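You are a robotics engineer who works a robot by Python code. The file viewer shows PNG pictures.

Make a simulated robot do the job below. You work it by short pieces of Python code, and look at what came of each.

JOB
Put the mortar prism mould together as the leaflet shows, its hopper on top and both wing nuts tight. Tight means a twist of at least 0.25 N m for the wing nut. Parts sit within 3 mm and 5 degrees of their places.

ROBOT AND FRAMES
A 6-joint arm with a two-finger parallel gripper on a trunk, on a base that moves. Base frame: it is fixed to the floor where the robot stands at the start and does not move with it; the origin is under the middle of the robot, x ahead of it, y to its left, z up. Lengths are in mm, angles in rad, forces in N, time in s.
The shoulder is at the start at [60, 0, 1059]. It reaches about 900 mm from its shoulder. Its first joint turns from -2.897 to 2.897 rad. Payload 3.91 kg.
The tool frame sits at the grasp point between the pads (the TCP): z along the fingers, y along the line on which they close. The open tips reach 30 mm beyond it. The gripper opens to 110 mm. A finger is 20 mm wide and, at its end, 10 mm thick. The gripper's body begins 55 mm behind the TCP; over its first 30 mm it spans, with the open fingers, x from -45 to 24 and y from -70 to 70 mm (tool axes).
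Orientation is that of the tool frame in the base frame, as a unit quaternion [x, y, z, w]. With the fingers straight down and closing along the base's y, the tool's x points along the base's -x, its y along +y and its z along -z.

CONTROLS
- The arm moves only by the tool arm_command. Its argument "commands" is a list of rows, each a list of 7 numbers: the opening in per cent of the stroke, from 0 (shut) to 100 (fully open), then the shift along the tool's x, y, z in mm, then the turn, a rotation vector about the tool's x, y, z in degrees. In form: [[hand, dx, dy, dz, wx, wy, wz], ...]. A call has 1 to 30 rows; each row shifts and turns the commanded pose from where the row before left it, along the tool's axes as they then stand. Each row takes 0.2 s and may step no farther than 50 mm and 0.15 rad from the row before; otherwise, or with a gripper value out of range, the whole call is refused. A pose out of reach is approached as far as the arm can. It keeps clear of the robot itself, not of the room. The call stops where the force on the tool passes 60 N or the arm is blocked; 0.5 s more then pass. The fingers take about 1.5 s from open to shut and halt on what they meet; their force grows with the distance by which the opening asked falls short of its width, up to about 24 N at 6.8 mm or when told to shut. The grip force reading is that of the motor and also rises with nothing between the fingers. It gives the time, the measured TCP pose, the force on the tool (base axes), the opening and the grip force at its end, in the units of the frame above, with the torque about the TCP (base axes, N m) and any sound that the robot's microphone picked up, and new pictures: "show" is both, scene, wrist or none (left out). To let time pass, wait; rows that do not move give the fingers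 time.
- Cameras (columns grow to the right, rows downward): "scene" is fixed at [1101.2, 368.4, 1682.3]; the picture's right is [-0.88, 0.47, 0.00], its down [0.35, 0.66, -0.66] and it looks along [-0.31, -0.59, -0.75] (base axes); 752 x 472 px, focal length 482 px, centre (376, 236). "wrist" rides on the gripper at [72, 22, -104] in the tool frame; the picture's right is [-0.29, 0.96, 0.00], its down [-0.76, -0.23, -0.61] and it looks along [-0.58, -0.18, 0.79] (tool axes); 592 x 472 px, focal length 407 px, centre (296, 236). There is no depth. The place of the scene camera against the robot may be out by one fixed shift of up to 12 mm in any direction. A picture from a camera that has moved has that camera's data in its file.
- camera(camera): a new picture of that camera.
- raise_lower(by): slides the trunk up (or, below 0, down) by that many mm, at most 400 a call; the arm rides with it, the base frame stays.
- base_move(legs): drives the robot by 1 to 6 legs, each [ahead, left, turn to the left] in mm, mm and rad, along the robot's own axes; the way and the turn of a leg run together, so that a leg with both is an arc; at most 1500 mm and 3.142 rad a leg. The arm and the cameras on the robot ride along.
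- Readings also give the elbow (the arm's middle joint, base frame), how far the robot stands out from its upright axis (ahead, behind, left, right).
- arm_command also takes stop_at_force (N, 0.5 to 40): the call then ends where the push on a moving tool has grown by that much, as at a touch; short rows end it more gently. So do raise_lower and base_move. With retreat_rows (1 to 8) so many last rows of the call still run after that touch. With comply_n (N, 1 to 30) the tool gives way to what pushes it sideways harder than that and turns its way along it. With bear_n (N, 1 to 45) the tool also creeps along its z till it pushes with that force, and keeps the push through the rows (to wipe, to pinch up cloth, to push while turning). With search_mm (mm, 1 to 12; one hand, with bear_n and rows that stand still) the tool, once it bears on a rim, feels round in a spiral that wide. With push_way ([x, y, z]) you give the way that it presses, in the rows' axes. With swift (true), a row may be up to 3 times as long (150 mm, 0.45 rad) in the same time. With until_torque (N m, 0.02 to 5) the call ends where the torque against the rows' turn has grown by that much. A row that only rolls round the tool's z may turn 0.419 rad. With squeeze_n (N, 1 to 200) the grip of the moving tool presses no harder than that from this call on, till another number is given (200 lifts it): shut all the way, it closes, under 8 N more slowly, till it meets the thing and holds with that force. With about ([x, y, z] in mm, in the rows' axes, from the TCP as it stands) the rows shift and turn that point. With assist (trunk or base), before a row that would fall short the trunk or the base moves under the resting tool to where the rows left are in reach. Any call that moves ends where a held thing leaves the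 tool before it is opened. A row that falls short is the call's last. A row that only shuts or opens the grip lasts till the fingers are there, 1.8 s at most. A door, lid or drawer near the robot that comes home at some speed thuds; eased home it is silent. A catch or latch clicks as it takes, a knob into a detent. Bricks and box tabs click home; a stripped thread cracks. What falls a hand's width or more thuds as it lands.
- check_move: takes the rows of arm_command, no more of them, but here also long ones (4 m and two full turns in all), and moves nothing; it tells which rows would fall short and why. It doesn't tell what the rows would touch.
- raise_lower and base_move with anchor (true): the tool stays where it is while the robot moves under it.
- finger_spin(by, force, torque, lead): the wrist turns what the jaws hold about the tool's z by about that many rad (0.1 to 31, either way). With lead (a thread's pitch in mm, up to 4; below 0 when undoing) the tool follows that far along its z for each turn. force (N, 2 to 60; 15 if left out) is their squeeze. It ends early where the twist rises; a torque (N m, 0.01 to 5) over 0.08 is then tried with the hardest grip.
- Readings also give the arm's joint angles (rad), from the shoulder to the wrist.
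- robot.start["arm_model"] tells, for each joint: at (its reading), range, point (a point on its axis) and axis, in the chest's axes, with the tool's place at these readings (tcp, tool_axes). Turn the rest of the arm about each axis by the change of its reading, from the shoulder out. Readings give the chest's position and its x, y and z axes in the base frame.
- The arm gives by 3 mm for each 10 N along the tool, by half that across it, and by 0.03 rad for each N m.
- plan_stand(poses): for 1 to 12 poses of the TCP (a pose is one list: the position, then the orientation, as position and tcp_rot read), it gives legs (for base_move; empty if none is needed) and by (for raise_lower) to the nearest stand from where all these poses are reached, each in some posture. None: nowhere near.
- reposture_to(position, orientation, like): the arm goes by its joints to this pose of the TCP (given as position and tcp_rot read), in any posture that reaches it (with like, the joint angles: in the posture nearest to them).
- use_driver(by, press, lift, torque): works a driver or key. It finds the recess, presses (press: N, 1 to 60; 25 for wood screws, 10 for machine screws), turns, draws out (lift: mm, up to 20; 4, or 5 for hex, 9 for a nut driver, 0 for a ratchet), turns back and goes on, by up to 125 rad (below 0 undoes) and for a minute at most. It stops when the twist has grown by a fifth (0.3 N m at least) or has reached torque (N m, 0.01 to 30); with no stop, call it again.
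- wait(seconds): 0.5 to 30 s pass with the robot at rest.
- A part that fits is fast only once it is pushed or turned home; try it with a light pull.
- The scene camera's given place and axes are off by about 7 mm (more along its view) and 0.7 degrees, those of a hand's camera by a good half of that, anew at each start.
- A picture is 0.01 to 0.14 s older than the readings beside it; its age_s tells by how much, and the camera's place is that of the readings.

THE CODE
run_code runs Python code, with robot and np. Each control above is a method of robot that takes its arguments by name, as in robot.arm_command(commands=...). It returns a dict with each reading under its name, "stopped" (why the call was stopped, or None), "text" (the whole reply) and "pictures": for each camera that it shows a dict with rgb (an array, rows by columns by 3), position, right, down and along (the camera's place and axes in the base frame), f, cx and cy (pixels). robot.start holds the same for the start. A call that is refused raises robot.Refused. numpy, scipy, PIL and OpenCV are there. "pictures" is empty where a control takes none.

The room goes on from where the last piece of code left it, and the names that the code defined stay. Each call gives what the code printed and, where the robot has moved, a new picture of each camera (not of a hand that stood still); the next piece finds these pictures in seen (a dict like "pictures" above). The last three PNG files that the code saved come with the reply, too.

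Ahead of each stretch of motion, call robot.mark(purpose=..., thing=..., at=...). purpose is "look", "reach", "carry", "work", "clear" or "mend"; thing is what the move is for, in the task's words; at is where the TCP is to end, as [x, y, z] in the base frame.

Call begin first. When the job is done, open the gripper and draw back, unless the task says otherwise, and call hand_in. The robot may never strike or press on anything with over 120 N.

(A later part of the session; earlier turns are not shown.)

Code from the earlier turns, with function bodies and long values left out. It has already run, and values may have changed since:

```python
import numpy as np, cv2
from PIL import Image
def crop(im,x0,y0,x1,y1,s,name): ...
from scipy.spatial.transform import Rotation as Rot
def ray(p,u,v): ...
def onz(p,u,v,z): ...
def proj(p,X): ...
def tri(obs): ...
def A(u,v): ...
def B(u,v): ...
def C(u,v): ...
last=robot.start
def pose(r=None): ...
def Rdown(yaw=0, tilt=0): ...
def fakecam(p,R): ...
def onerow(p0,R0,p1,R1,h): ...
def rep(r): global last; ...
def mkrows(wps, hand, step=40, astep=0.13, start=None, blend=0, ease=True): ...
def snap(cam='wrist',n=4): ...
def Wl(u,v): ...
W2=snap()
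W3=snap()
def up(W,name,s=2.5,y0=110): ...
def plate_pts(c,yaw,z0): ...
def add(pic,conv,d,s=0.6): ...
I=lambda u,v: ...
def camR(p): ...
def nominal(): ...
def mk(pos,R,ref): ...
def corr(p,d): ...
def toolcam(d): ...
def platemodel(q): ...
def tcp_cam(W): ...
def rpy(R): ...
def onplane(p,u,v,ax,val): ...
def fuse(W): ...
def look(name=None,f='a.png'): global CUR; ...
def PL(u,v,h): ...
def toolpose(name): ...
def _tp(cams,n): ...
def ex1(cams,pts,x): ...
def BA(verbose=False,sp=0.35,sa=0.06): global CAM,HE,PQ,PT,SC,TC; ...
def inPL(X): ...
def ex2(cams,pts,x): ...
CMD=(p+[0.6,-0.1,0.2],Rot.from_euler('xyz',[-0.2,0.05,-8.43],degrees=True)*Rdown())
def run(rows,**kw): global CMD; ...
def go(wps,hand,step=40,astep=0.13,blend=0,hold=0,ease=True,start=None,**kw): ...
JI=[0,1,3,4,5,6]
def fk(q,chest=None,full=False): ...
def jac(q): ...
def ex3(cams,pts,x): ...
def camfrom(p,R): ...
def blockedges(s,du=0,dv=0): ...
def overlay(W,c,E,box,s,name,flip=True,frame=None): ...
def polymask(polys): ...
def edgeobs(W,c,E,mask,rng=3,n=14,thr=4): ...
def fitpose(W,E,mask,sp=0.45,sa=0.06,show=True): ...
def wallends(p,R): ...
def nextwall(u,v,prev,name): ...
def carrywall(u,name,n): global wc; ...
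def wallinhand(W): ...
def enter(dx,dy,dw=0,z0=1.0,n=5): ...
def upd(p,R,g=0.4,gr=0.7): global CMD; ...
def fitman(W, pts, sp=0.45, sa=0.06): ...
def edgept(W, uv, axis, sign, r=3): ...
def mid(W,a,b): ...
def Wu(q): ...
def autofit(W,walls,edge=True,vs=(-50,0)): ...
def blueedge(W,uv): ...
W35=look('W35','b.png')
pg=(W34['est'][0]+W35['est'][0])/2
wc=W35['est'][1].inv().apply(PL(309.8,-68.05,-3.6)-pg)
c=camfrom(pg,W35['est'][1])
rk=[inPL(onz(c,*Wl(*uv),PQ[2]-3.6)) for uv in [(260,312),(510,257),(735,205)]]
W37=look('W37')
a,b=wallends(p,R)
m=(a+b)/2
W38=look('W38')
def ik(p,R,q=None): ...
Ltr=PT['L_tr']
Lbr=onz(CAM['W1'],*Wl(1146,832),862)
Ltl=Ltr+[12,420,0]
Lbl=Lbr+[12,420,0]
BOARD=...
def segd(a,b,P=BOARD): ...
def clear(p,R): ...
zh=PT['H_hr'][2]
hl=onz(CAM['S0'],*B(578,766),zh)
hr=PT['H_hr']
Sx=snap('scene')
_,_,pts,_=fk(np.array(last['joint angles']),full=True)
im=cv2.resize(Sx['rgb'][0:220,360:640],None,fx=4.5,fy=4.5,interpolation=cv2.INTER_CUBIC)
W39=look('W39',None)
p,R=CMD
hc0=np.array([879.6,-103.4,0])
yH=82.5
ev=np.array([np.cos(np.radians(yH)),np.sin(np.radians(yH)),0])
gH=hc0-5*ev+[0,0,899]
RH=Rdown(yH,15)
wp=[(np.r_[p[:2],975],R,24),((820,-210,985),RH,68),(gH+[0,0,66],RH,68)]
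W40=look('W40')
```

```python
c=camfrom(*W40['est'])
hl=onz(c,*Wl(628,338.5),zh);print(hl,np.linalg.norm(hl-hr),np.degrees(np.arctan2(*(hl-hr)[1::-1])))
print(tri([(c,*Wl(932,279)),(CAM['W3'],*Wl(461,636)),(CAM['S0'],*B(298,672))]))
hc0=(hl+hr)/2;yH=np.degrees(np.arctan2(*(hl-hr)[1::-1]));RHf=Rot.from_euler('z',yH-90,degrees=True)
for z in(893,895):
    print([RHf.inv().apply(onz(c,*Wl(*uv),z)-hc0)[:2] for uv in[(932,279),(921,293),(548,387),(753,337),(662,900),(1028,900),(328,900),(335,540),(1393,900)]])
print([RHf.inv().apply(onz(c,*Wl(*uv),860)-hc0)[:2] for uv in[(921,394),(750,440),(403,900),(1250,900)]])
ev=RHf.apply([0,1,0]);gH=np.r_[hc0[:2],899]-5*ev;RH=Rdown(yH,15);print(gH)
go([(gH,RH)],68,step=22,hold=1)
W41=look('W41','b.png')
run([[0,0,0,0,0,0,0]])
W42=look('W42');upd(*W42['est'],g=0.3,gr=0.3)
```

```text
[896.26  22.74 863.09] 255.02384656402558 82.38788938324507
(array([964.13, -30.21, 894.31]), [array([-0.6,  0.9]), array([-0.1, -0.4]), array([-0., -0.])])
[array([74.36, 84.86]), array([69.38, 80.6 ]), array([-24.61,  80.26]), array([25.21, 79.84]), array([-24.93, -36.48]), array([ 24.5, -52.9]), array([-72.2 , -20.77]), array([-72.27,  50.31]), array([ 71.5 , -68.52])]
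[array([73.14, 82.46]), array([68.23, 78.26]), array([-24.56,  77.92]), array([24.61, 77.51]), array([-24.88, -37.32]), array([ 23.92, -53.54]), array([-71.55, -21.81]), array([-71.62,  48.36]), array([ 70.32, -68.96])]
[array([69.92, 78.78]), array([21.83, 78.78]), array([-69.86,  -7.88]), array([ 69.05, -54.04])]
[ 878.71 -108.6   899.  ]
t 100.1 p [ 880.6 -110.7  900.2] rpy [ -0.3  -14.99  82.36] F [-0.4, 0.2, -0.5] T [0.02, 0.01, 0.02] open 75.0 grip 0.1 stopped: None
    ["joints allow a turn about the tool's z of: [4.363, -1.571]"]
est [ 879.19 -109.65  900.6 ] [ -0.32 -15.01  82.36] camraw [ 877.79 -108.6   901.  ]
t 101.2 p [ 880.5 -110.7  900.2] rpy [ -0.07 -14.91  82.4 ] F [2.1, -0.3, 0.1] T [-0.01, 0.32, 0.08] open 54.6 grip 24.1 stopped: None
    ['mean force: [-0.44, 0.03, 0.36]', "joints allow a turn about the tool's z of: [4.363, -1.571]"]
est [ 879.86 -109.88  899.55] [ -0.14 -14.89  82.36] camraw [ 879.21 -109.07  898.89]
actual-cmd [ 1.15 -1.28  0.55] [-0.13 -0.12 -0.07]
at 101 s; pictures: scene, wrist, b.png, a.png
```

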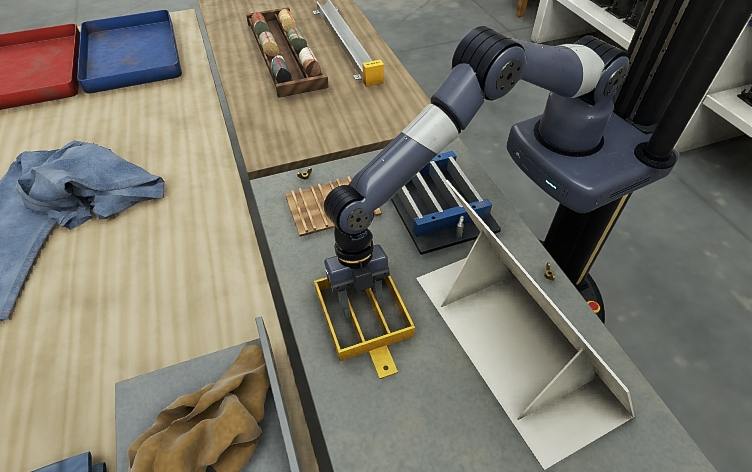

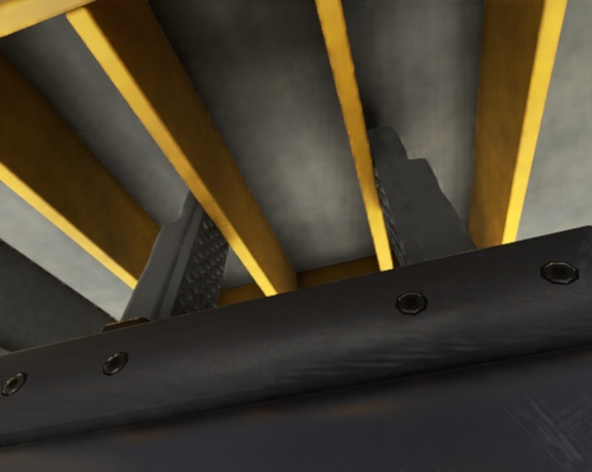

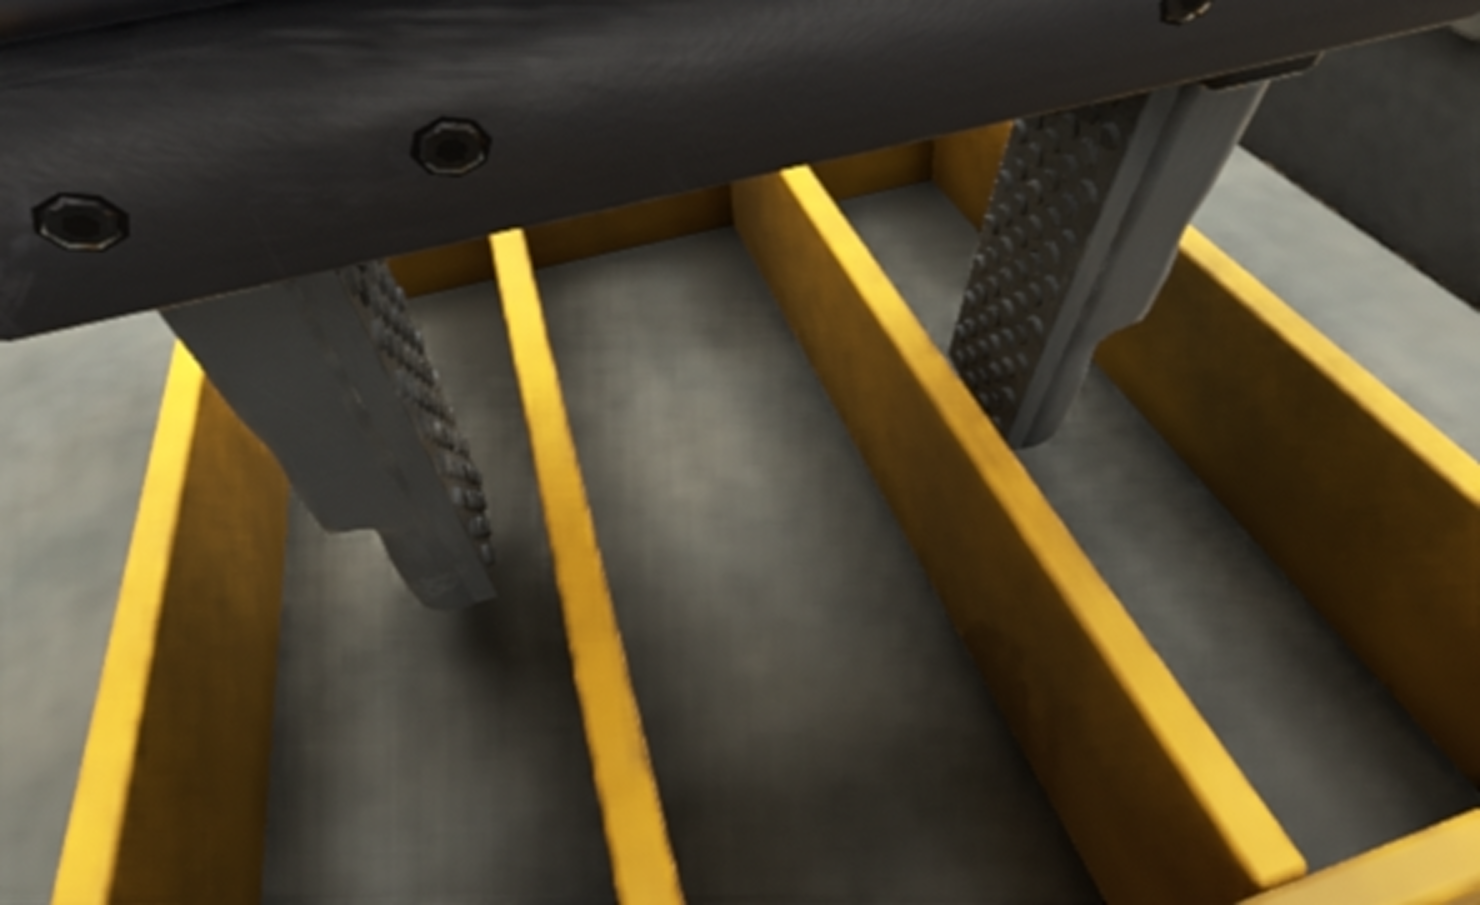

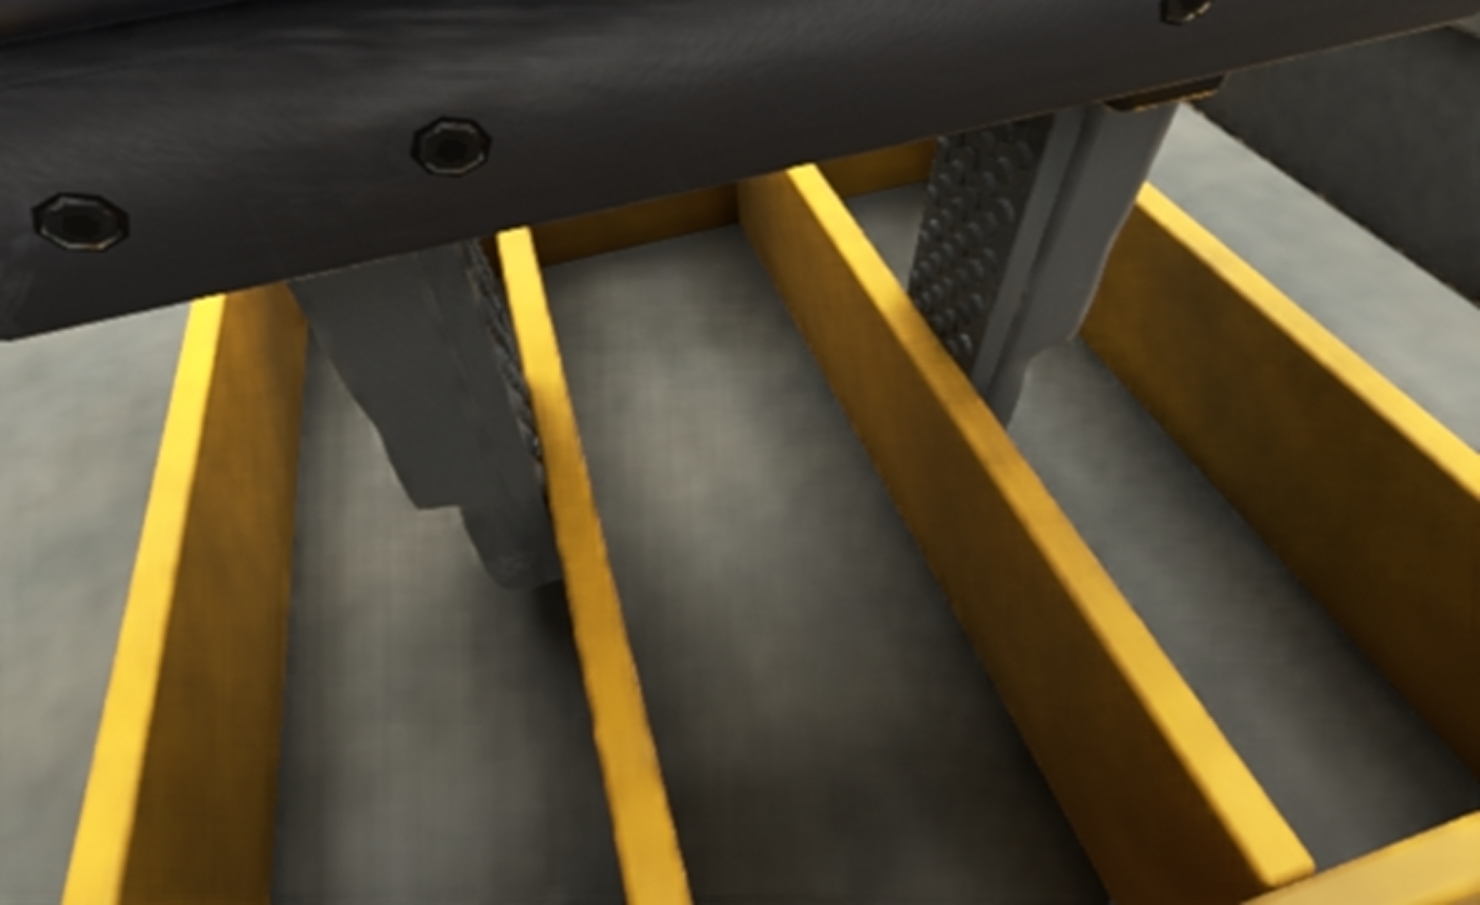

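```python
p42,R42=W42['est'];c=camfrom(p42,R42)
HP=[(mid(W42,(503,260),(536,260)),0,-25),(mid(W42,(621,880),(686,880)),0,-25),(mid(W42,(812,200),(840,200)),0,25),(mid(W42,(1208,800),(1267,800)),0,25),
    (mid(W42,(187,320),(221,320)),0,-72.5),(mid(W42,(68,880),(123,880)),0,-72.5),(edgept(W42,(1400,840),1,1),1,-80),(edgept(W42,(1450,821),1,1),1,-80)]
for z in(892.5,893.5,894.5): print(z,[RHf.inv().apply(onz(c,*Wl(*uv),z)-hc0)[:2] for uv,_,_ in HP])
HB=[(edgept(W42,(600,253),1,1),1,80),(edgept(W42,(700,232),1,1),1,80),(edgept(W42,(880,190),1,1),1,80)]
for z in(858.5,859.5,860.5): print(z,[RHf.inv().apply(onz(c,*Wl(*uv),z)-hc0)[:2] for uv,_,_ in HB])
Hc=R42.inv().apply(np.r_[hc0[:2],859.5]-p42);HR=R42.inv()*RHf   # hopper frame (bottom middle) in the tool frame
Rt=Rot.from_euler('z',PQ[3],degrees=True)*HR.inv();tgt=PL(0,0,40)-Rt.apply(Hc);print(tgt,rpy(Rt))
robot.mark(purpose='carry',thing='hopper',at=tgt.tolist())
p,R=CMD
go([(p+[0,0,45],R),((852,-300,995),Rt),(np.r_[tgt[:2],997],Rt),(tgt+[0,0,27],Rt)],0,step=24,blend=24,hold=1)
W43=look('W43');upd(*W43['est'],g=0,gr=0)
```

```text
892.5 [array([-23.42,  34.77]), array([-23.52, -62.51]), array([26.71, 32.12]), array([ 26.49, -72.24]), array([-71.29,  37.89]), array([-71.33, -46.62]), array([ 36.65, -79.23]), array([ 41.69, -79.2 ])]
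893.5 [array([-23.39,  33.27]), array([-23.49, -62.95]), array([26.19, 30.64]), array([ 25.97, -72.57]), array([-70.73,  36.36]), array([-70.78, -47.24]), array([ 36.02, -79.49]), array([ 41.  , -79.46])]
894.5 [array([-23.37,  31.76]), array([-23.46, -63.39]), array([25.67, 29.17]), array([ 25.46, -72.9 ]), array([-70.18,  34.82]), array([-70.23, -47.85]), array([ 35.39, -79.74]), array([ 40.32, -79.71])]
858.5 [array([-7.14, 81.42]), array([15.31, 81.17]), array([57.88, 81.07])]
859.5 [array([-7.25, 79.95]), array([15.02, 79.7 ]), array([57.25, 79.6 ])]
860.5 [array([-7.35, 78.48]), array([14.73, 78.24]), array([56.62, 78.14])]
[ 582.65 -311.15  950.22] [ -0.14 -14.89  81.81]
t 107.3 p [ 582.  -310.1  977.2] rpy [  0.01 -14.74  81.74] F [0.3, 0.1, -4.8] T [-0.07, 0.01, -0.02] open 54.6 grip 24.1 stopped: None
    ["joints allow a turn about the tool's z of: [5.061, -0.873]"]
est [ 582.03 -310.13  976.85] [ -0.01 -14.82  81.8 ] camraw [ 582.07 -310.16  976.49]
actual-cmd [-0.62  1.02 -0.37] [-0.06  0.13  0.03]
at 107 s; pictures: scene, wrist, a.png
```

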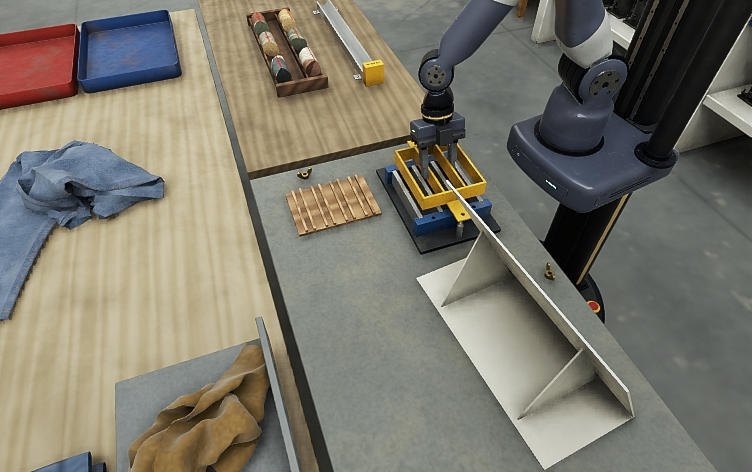

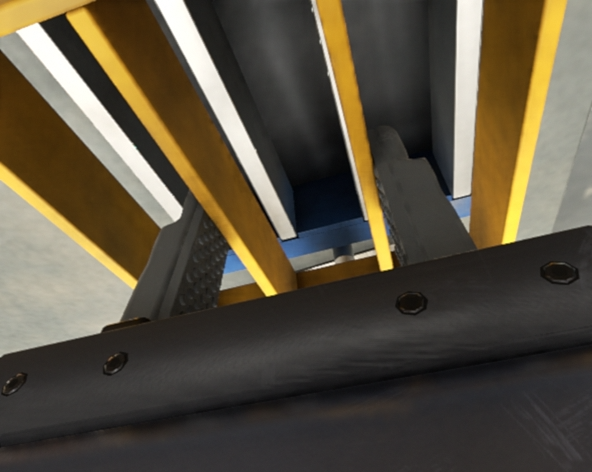

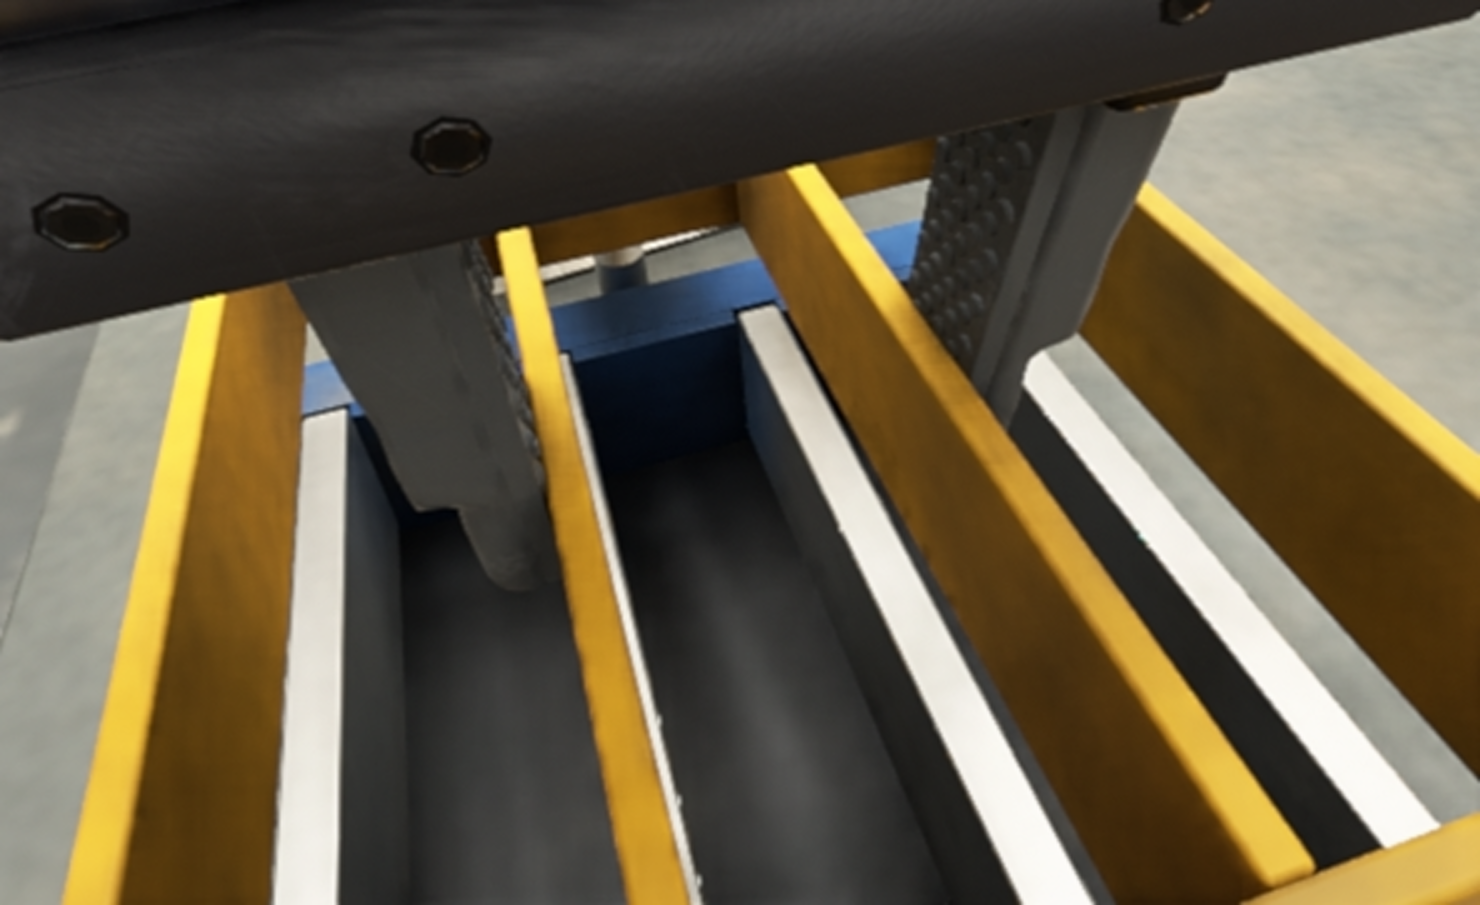

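```python
Hc=R42.inv().apply(np.r_[hc0[:2],859.5]+RHf.apply([1.35,0.2,0])-p42);HR=R42.inv()*RHf*Rot.from_euler('z',-0.07,degrees=True)
print(Hc)
W=W43
pts=[(mid(W,(302,440),(348,440)),40,0,-75.15),(mid(W,(275,880),(339,880)),40,0,-75.15),(mid(W,(755,340),(797,340)),40,0,25),(mid(W,(1010,880),(1079,880)),40,0,25),
     (mid(W,(1053,420),(1098,420)),40,0,75.3),(mid(W,(1345,800),(1418,800)),40,0,75.3),(edgept(W,(600,358),1,-1),40,1,80),(edgept(W,(700,332),1,-1),40,1,80),
     (edgept(W,(760,310),1,1),40,1,83.5),(edgept(W,(326,414),1,1),40,1,83.5),(edgept(W,(700,274),1,-1),40,1,102),(edgept(W,(890,227),1,-1),40,1,102)]
p,R=fitman(W,pts)
def holes(p,R): return [inPL(p+R.apply(Hc+HR.apply([0,s*128,0]))) for s in(-1,1)]
print(p,rpy(R),holes(p,R),holes(*CMD))
c=camfrom(p,R);print(Wu(proj(c,PL(0,128,28))),(np.array(edgept(W,(598,280),0,-1))+edgept(W,(647,272),0,1))/2)
print([edgept(W,q,1,s) for q,s in[((570,259),1),((880,190),1),((1340,864),1)]],[edgept(W42,q,1,s) for q,s in[((570,259),1),((880,190),1),((1340,864),1)]])
```

```text
[ 4.18  0.06 40.32]
delta [-0.2   0.05  0.31 -0.01  0.01  0.02] res [ 0.32  0.02  0.37 -0.09 -0.22 -0.24 -0.12 -0.09 -0.6   0.07  0.43  0.3 ]
[ 581.84 -310.08  977.16] [ -0.01 -14.8   81.82] [array([   0.25, -126.92,   67.12]), array([  0.35, 129.07,  66.74])] [array([   1.19, -127.8 ,   67.  ]), array([  1.51, 128.2 ,  67.  ])]
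(np.float64(622.314149564768), np.float64(269.3357569897233)) [622.87 275.75]
[(570.75, np.float64(259.42672119972735)), (880.75, np.float64(189.22313596491227)), (1340.75, np.float64(863.8990384615385))] [(570.75, np.float64(261.1507177033493)), (880.75, np.float64(190.64077669902912)), (1340.75, np.float64(864.3264462809918))]
at 107 s; pictures: none, as the robot has not moved
```

```python
RPL=Rot.from_euler('z',PQ[3],degrees=True)
def wrow(h,du,dv,dz,dyaw=0): 
    R=CMD[1];return [h,*R.inv().apply(RPL.apply([du,dv,dz])).tolist(),*R.inv().apply([0,0,dyaw]).tolist()]
r=run([wrow(0,-0.6,-0.7,-4)]+[wrow(0,0,0,-1.5)]*8,stop_at_force=4)
h=holes(*pose());print(h)
if h[0][2]<55:
    r=run([wrow(0,0,0,-3)]*3+[wrow(0,0,0,-2)]*6,stop_at_force=8);print(holes(*pose()))
W44=look('W44')
crop(snap('scene')['rgb'],370,100,520,260,6,'b.png')
```

```text
t 109.3 p [ 581.4 -310.9  963.4] rpy [  0.01 -14.74  81.74] F [-0.5, 0.3, -4.8] T [-0.01, 0.02, 0.07] open 54.6 grip 23.9 stopped: None
    ["joints allow a turn about the tool's z of: [5.061, -0.873]"]
[array([  -0.24, -127.84,   53.49]), array([  0.2 , 128.16,  52.84])]
t 111.0 p [ 582.5 -312.7  951.6] rpy [ -0.08 -14.84  81.83] F [-2.6, -0.1, -5.1] T [-0.04, 0.04, 0.03] open 54.6 grip 23.4 stopped: stopped in row 6: the force on the tool changed by as much as was asked; the commanded pose now lies on the row's line, as far along as the tool got
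    ["joints allow a turn about the tool's z of: [5.061, -0.873]", "stopped in row 6: the force on the tool changed by as much as was asked; the commanded pose now lies on the row's line, as far along as the tool got"]
[array([   1.31, -129.39,   41.49]), array([  1.46, 126.61,  41.26])]
est [ 582.16 -311.79  952.25] [  0.02 -14.82  81.95] camraw [ 581.82 -310.88  952.89]
at 111 s; pictures: scene, wrist, a.png, b.png
```

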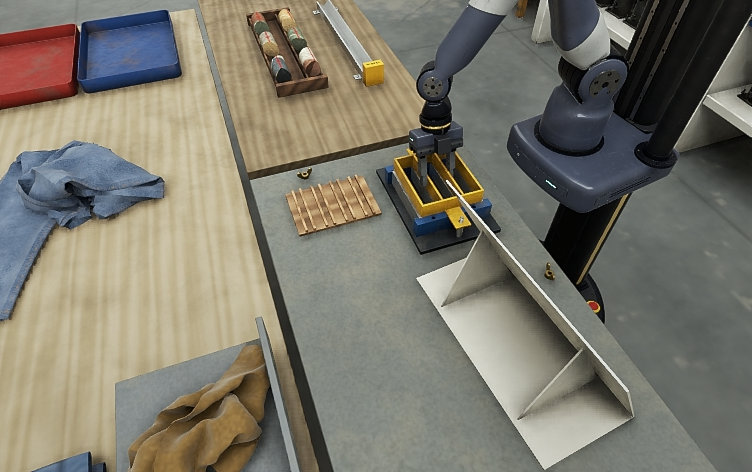

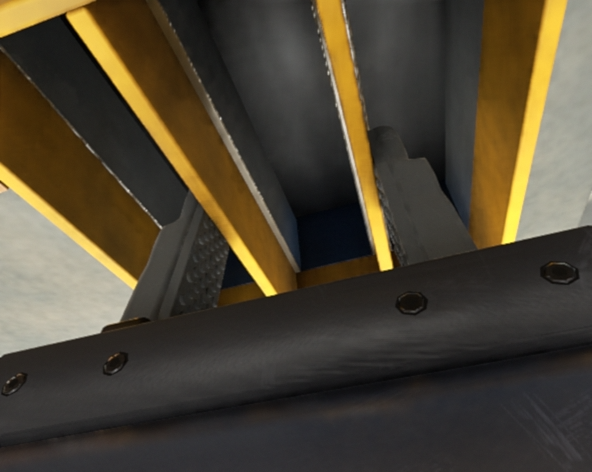

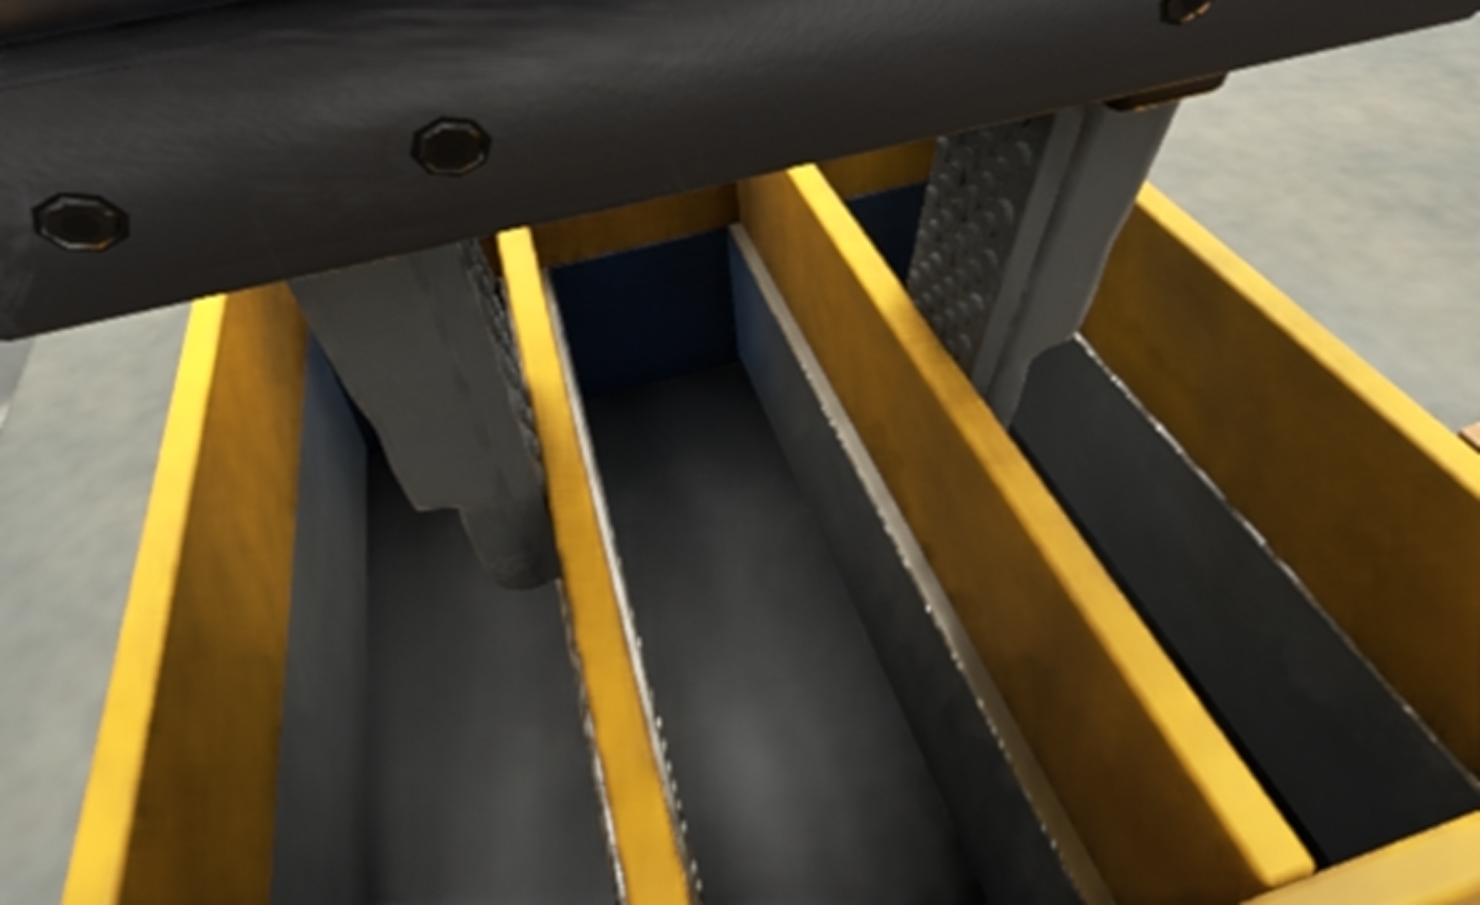

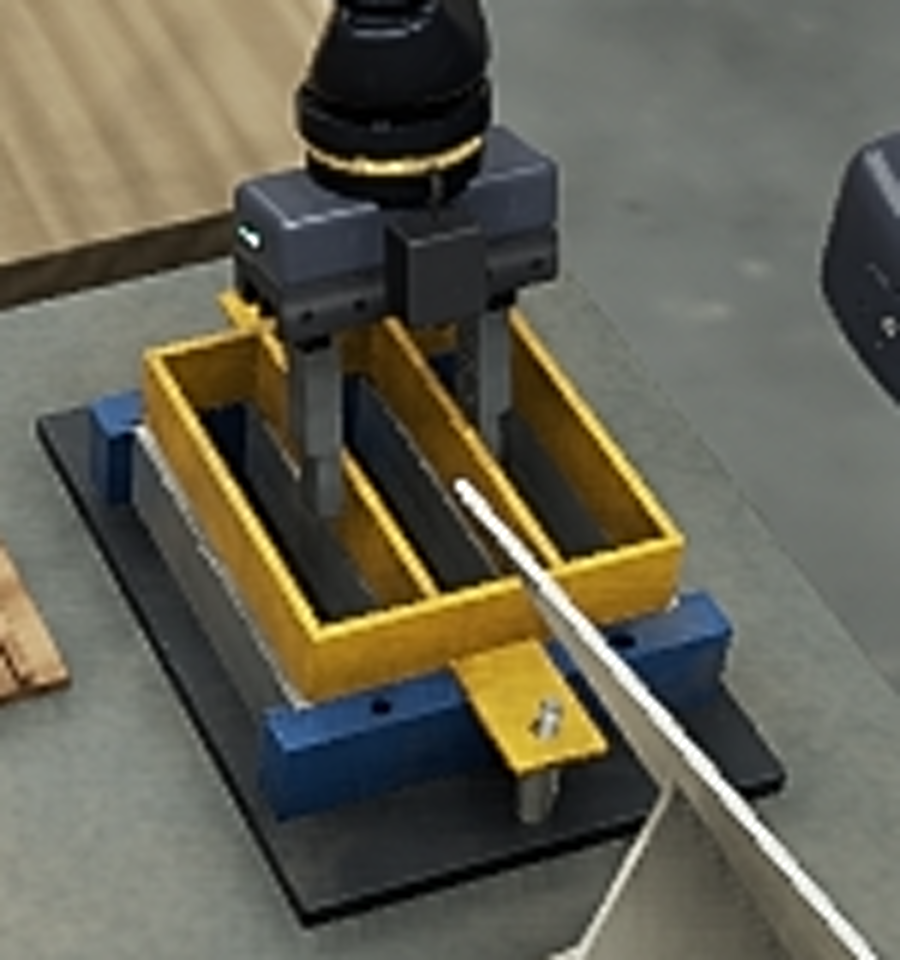

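```python
Sx=snap('scene',8)
fl=np.ascontiguousarray(W3['rgb'][::-1,::-1]);fl2=np.ascontiguousarray(W2['rgb'][::-1,::-1])
def z(im,x,y,r=20,s=12): return cv2.resize(np.ascontiguousarray(im[y-r:y+r,x-r:x+r]),None,fx=s,fy=s,interpolation=cv2.INTER_CUBIC)
t=np.vstack([np.hstack([z(fl,552,398),z(Sx['rgb'],305,174)]),np.hstack([z(fl2,155,412),z(Sx['rgb'],549,272)])])
Image.fromarray((255*(t/255.)**0.7).astype(np.uint8)).save('a.png')
```

```text
at 111 s; pictures: a.png
```

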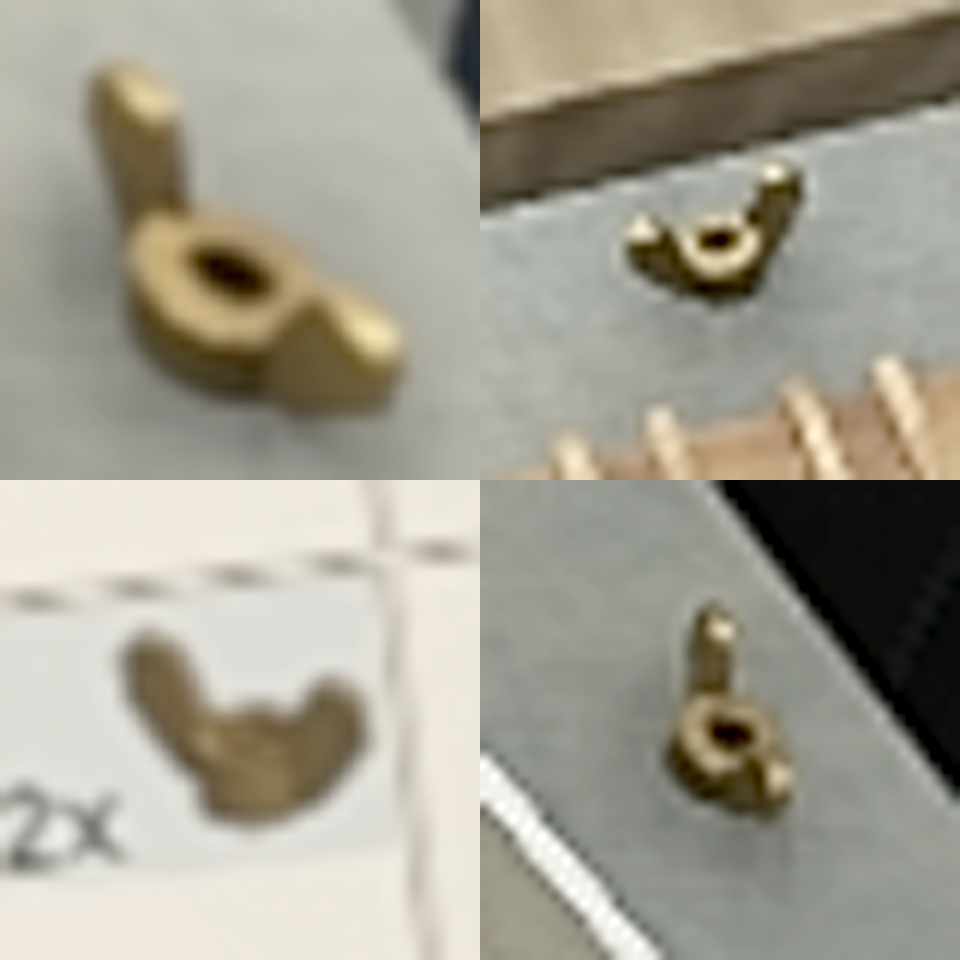

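```python
f1=lambda u,v:(591-(532+(u+.5)/12-.5),471-(378+(v+.5)/12-.5))
f2=lambda u,v:(285+(u-480+.5)/12-.5,154+(v+.5)/12-.5)
f4=lambda u,v:(529+(u-480+.5)/12-.5,252+(v-480+.5)/12-.5)
cS=CAM['S0'];c3=CAM['W3']
n1=tri([(c3,*f1(230,272)),(cS,*f2(718,238))]);a=tri([(c3,*f1(133,92)),(cS,*f2(640,232))]);b=tri([(c3,*f1(368,330)),(cS,*f2(780,172))])
print(n1,a,b,np.degrees(np.arctan2(*(a[0]-b[0])[1::-1])),np.linalg.norm(a[0]-b[0]))
n2=onz(cS,*f4(730,732),n1[0][2]);a2=onz(cS,*f4(716,622),a[0][2]);b2=onz(cS,*f4(778,778),a[0][2])
print(n2,a2,b2,np.degrees(np.arctan2(*(b2-a2)[1::-1])),np.linalg.norm(a2-b2))
print(inPL(Ltr),inPL(Lbr))
```

```text
(array([ 827.31, -531.  ,  871.01]), [array([-0.1,  0.2]), array([0.1, 0.1])]) (array([ 844.11, -529.45,  880.51]), [array([-0.3,  0.4]), array([0.2, 0.2])]) (array([ 811.02, -533.84,  880.59]), [array([-0.1,  0.1]), array([0., 0.])]) 7.554445579421032 33.37840680603027
[492.48   0.56 871.01] [485.39 -14.9  880.51] [498.98  16.3  880.51] 66.46939083573419 34.03782733585036
[ 93.42 196.54 253.38] [-56.42 179.72  -8.17]
at 111 s; pictures: none, as the robot has not moved
```

```python
upd(*W44['est'],g=0.5,gr=0.5)
p,R=CMD
robot.mark(purpose='clear',thing='hopper',at=(p+[0,0,45]).tolist())
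run([wrow(0,0,0,-1.5),[66,0,0,0,0,0,0]])
W45=look('W45','b.png');upd(*W45['est'],g=0.5,gr=0.5)
p,R=CMD
N1=np.array([827.4,-531.3]);RN=Rdown(7.5)
robot.mark(purpose='reach',thing='first wing nut',at=[*N1,890.5])
go([(np.r_[p[:2],1005],R,66),((760,-480,985),Rdown(20,0),34),(np.r_[N1,945],RN,34),(np.r_[N1,918],RN,34)],34,step=28,astep=0.135,blend=18,hold=1)
W46=look('W46');upd(*W46['est'],g=0.3,gr=0.5)
crop(snap('scene')['rgb'],370,120,520,260,7,'c.png')
```

```text
actual-cmd [ 0.2  -0.04  1.15] [-0.05  0.15  0.18]
t 111.7 p [ 582.  -311.7  951.4] rpy [ -0.08 -14.84  81.83] F [-0.6, 0.7, 0.0] T [-0.01, 0.01, 0.04] open 72.9 grip 0.0 stopped: None
    ["joints allow a turn about the tool's z of: [5.061, -0.873]"]
est [ 581.68 -311.62  951.24] [  0.02 -14.89  81.81] camraw [ 581.36 -311.55  951.08]
actual-cmd [-0.38  0.15  1.06] [ 0.05  0.07 -0.04]
t 115.9 p [ 827.9 -533.3  919.5] rpy [-0.01 -0.11  7.22] F [0.2, 0.2, -0.3] T [0.0, -0.03, 0.0] open 37.9 grip 0.0 stopped: None
    ["joints allow a turn about the tool's z of: [3.491, -2.443]"]
est [ 827.96 -532.49  920.04] [ 0.02 -0.05  7.32] camraw [ 828.03 -531.69  920.58]
actual-cmd [ 0.56 -1.19  2.04] [ 0.03 -0.05 -0.18]
at 116 s; pictures: scene, wrist, b.png, a.png, c.png
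```

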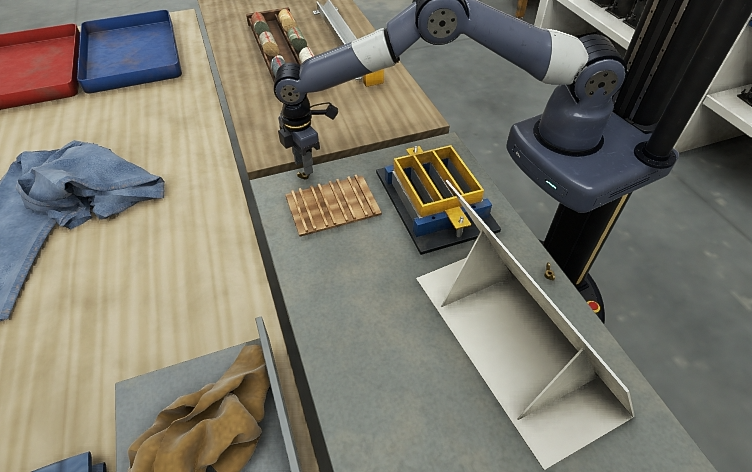

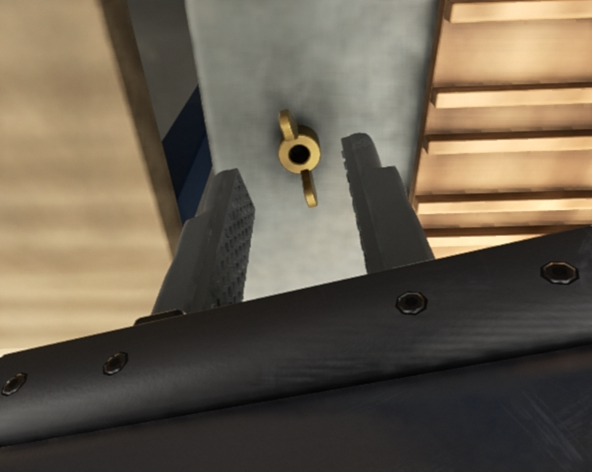

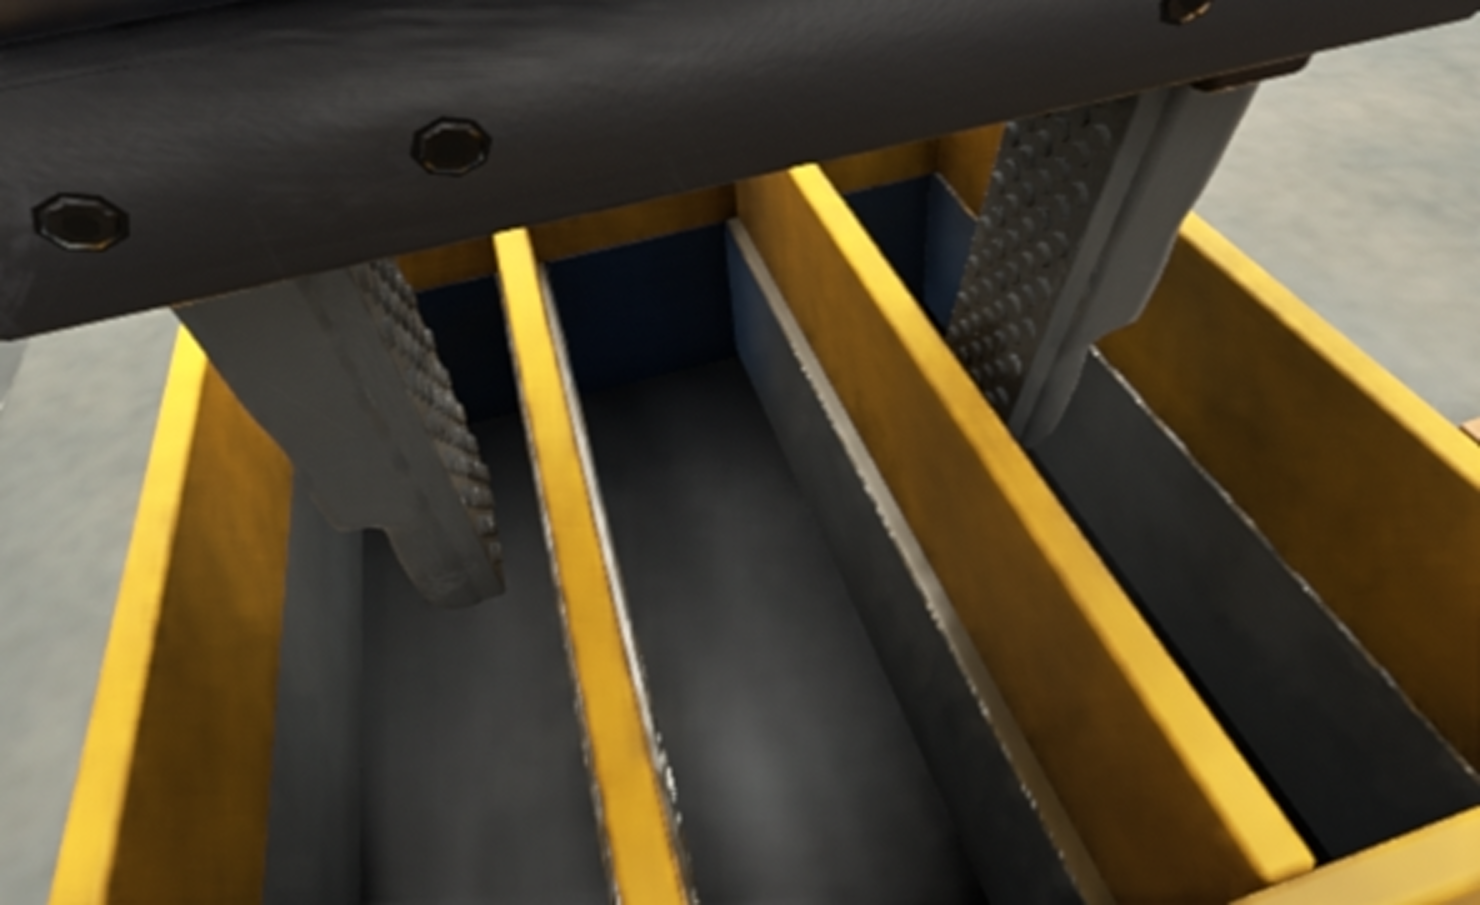

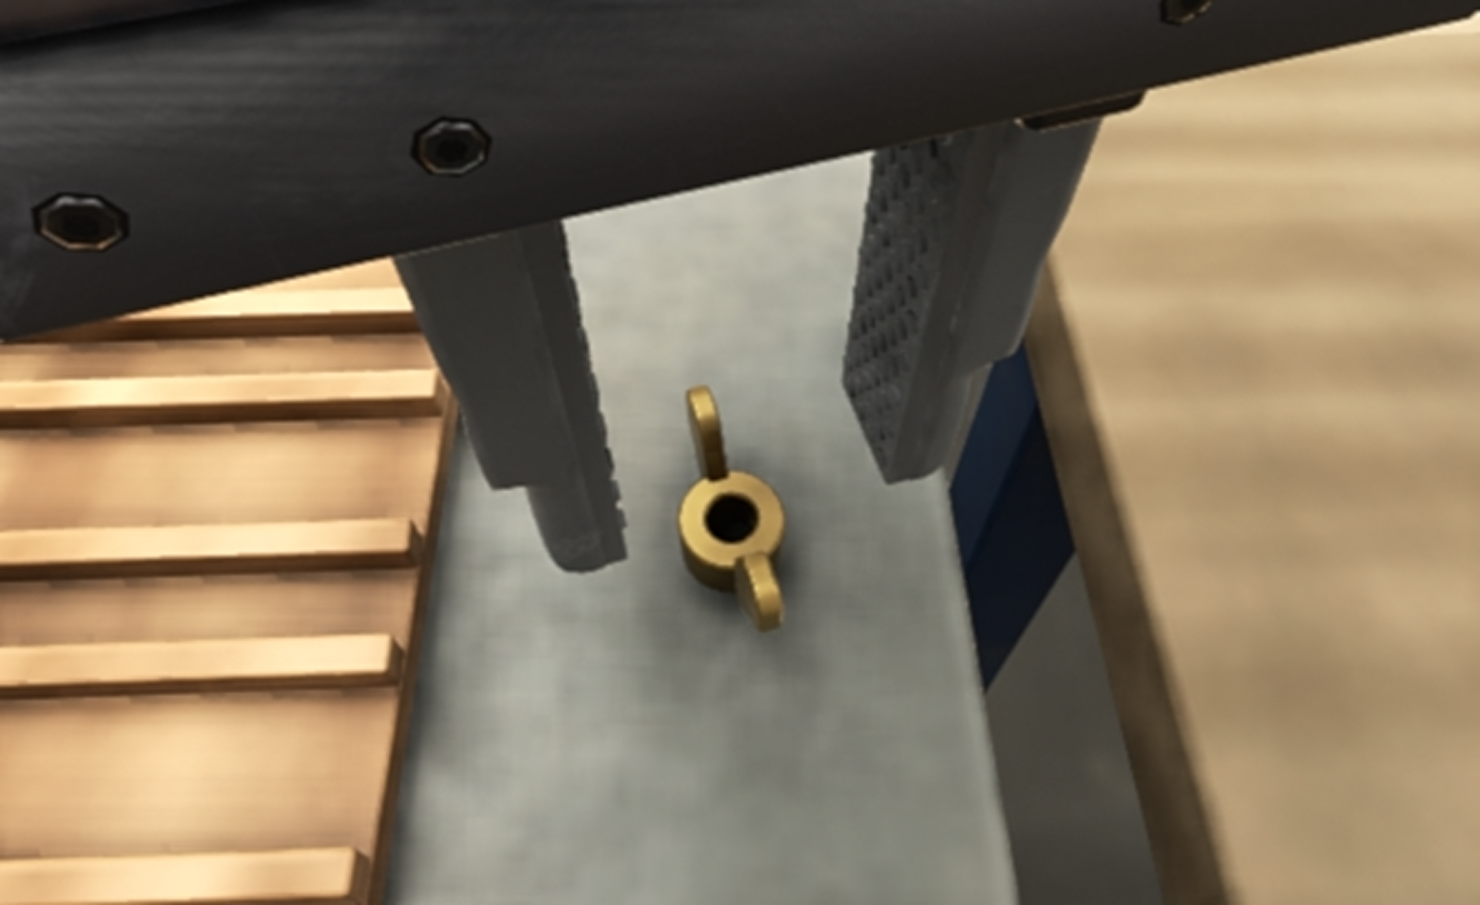

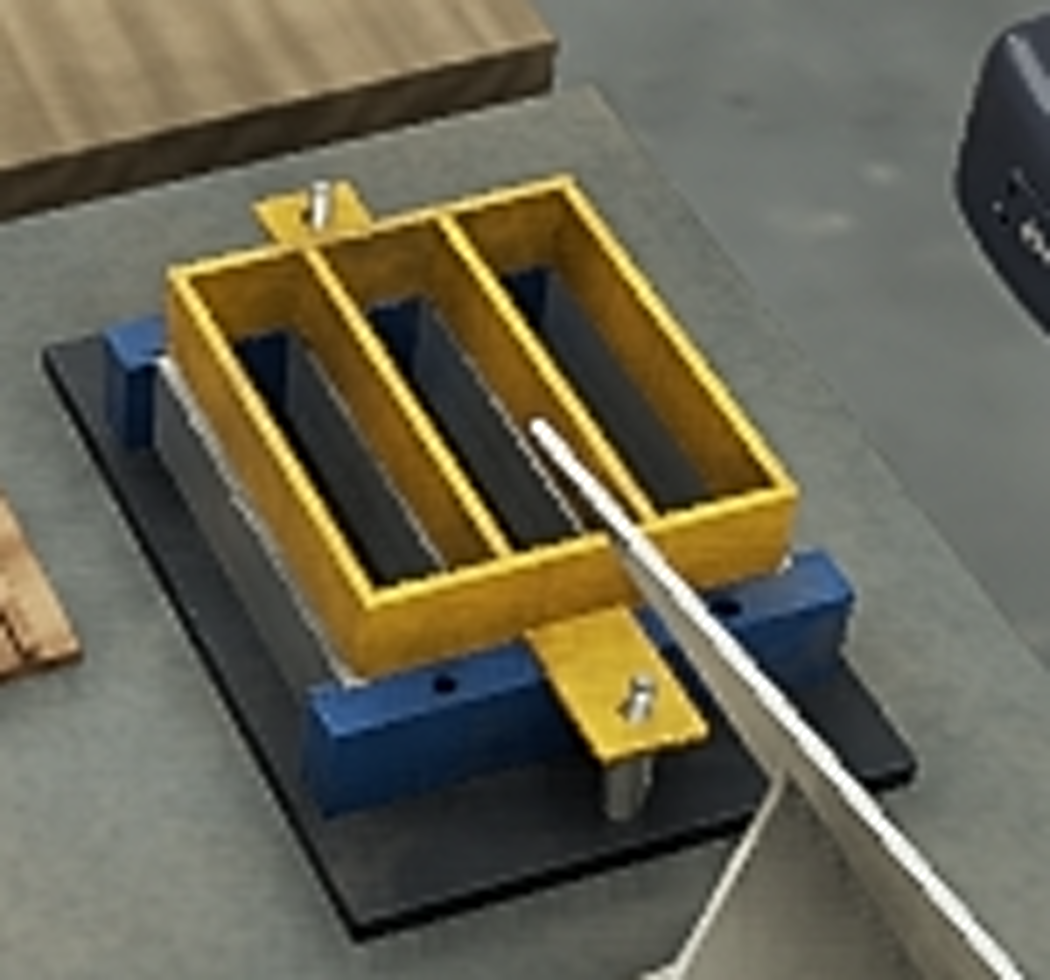

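```python
c=camfrom(*W46['est'])
X,e=tri([(c,*Wl(731.5,517)),(c,*Wl(731.5,517)),(c3,*f1(230,272)),(cS,*f2(718,238))]);print(X,e)
zn=870.8
n=onz(c,*Wl(731.5,517),zn);a=onz(c,*Wl(701,395),880.5);b=onz(c,*Wl(769,612),880.5)
yN=np.degrees(np.arctan2(*(a-b)[1::-1]));print(n,a,b,yN,np.linalg.norm(onz(c,*Wl(679,522),zn)-onz(c,*Wl(784,514),zn)))
print(onz(c,*Wl(699,386),879)-n,onz(c,*Wl(772,630),876)-n)
d=n[:2]-W46['est'][0][:2];print(d)
tg=np.r_[0.5*(CMD[0][:2]+d)+0.5*n[:2],890.3]
go([(tg,Rdown(yN))],34,step=10,hold=1)
W47=look('W47','b.png');upd(*W47['est'],g=0.3,gr=0.5)
c=camfrom(*W47['est'])
```

```text
[ 827.66 -531.04  871.2 ] [array([ 0.1, -0.9]), array([ 0.1, -0.9]), array([-0. ,  0.5]), array([-0.1,  0.1])]
[ 828.24 -531.16  870.8 ] [ 846.64 -529.11  880.5 ] [ 807.7  -533.37  880.5 ] 6.247748842437975 17.48575967327092
[21.22  2.02  8.2 ] [-21.67  -2.55   5.2 ]
[0.27 1.33]
t 117.1 p [ 828.2 -531.4  892.1] rpy [0.12 0.11 6.42] F [0.1, 0.1, -0.5] T [0.03, -0.03, 0.0] open 37.9 grip 0.0 stopped: None
    ["joints allow a turn about the tool's z of: [3.491, -2.443]"]
est [ 827.85 -531.92  891.52] [0.11 0.09 6.36] camraw [ 827.5  -532.44  890.93]
actual-cmd [-0.19 -1.18  1.22] [0.1  0.1  0.12]
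at 117 s; pictures: scene, wrist, b.png
```

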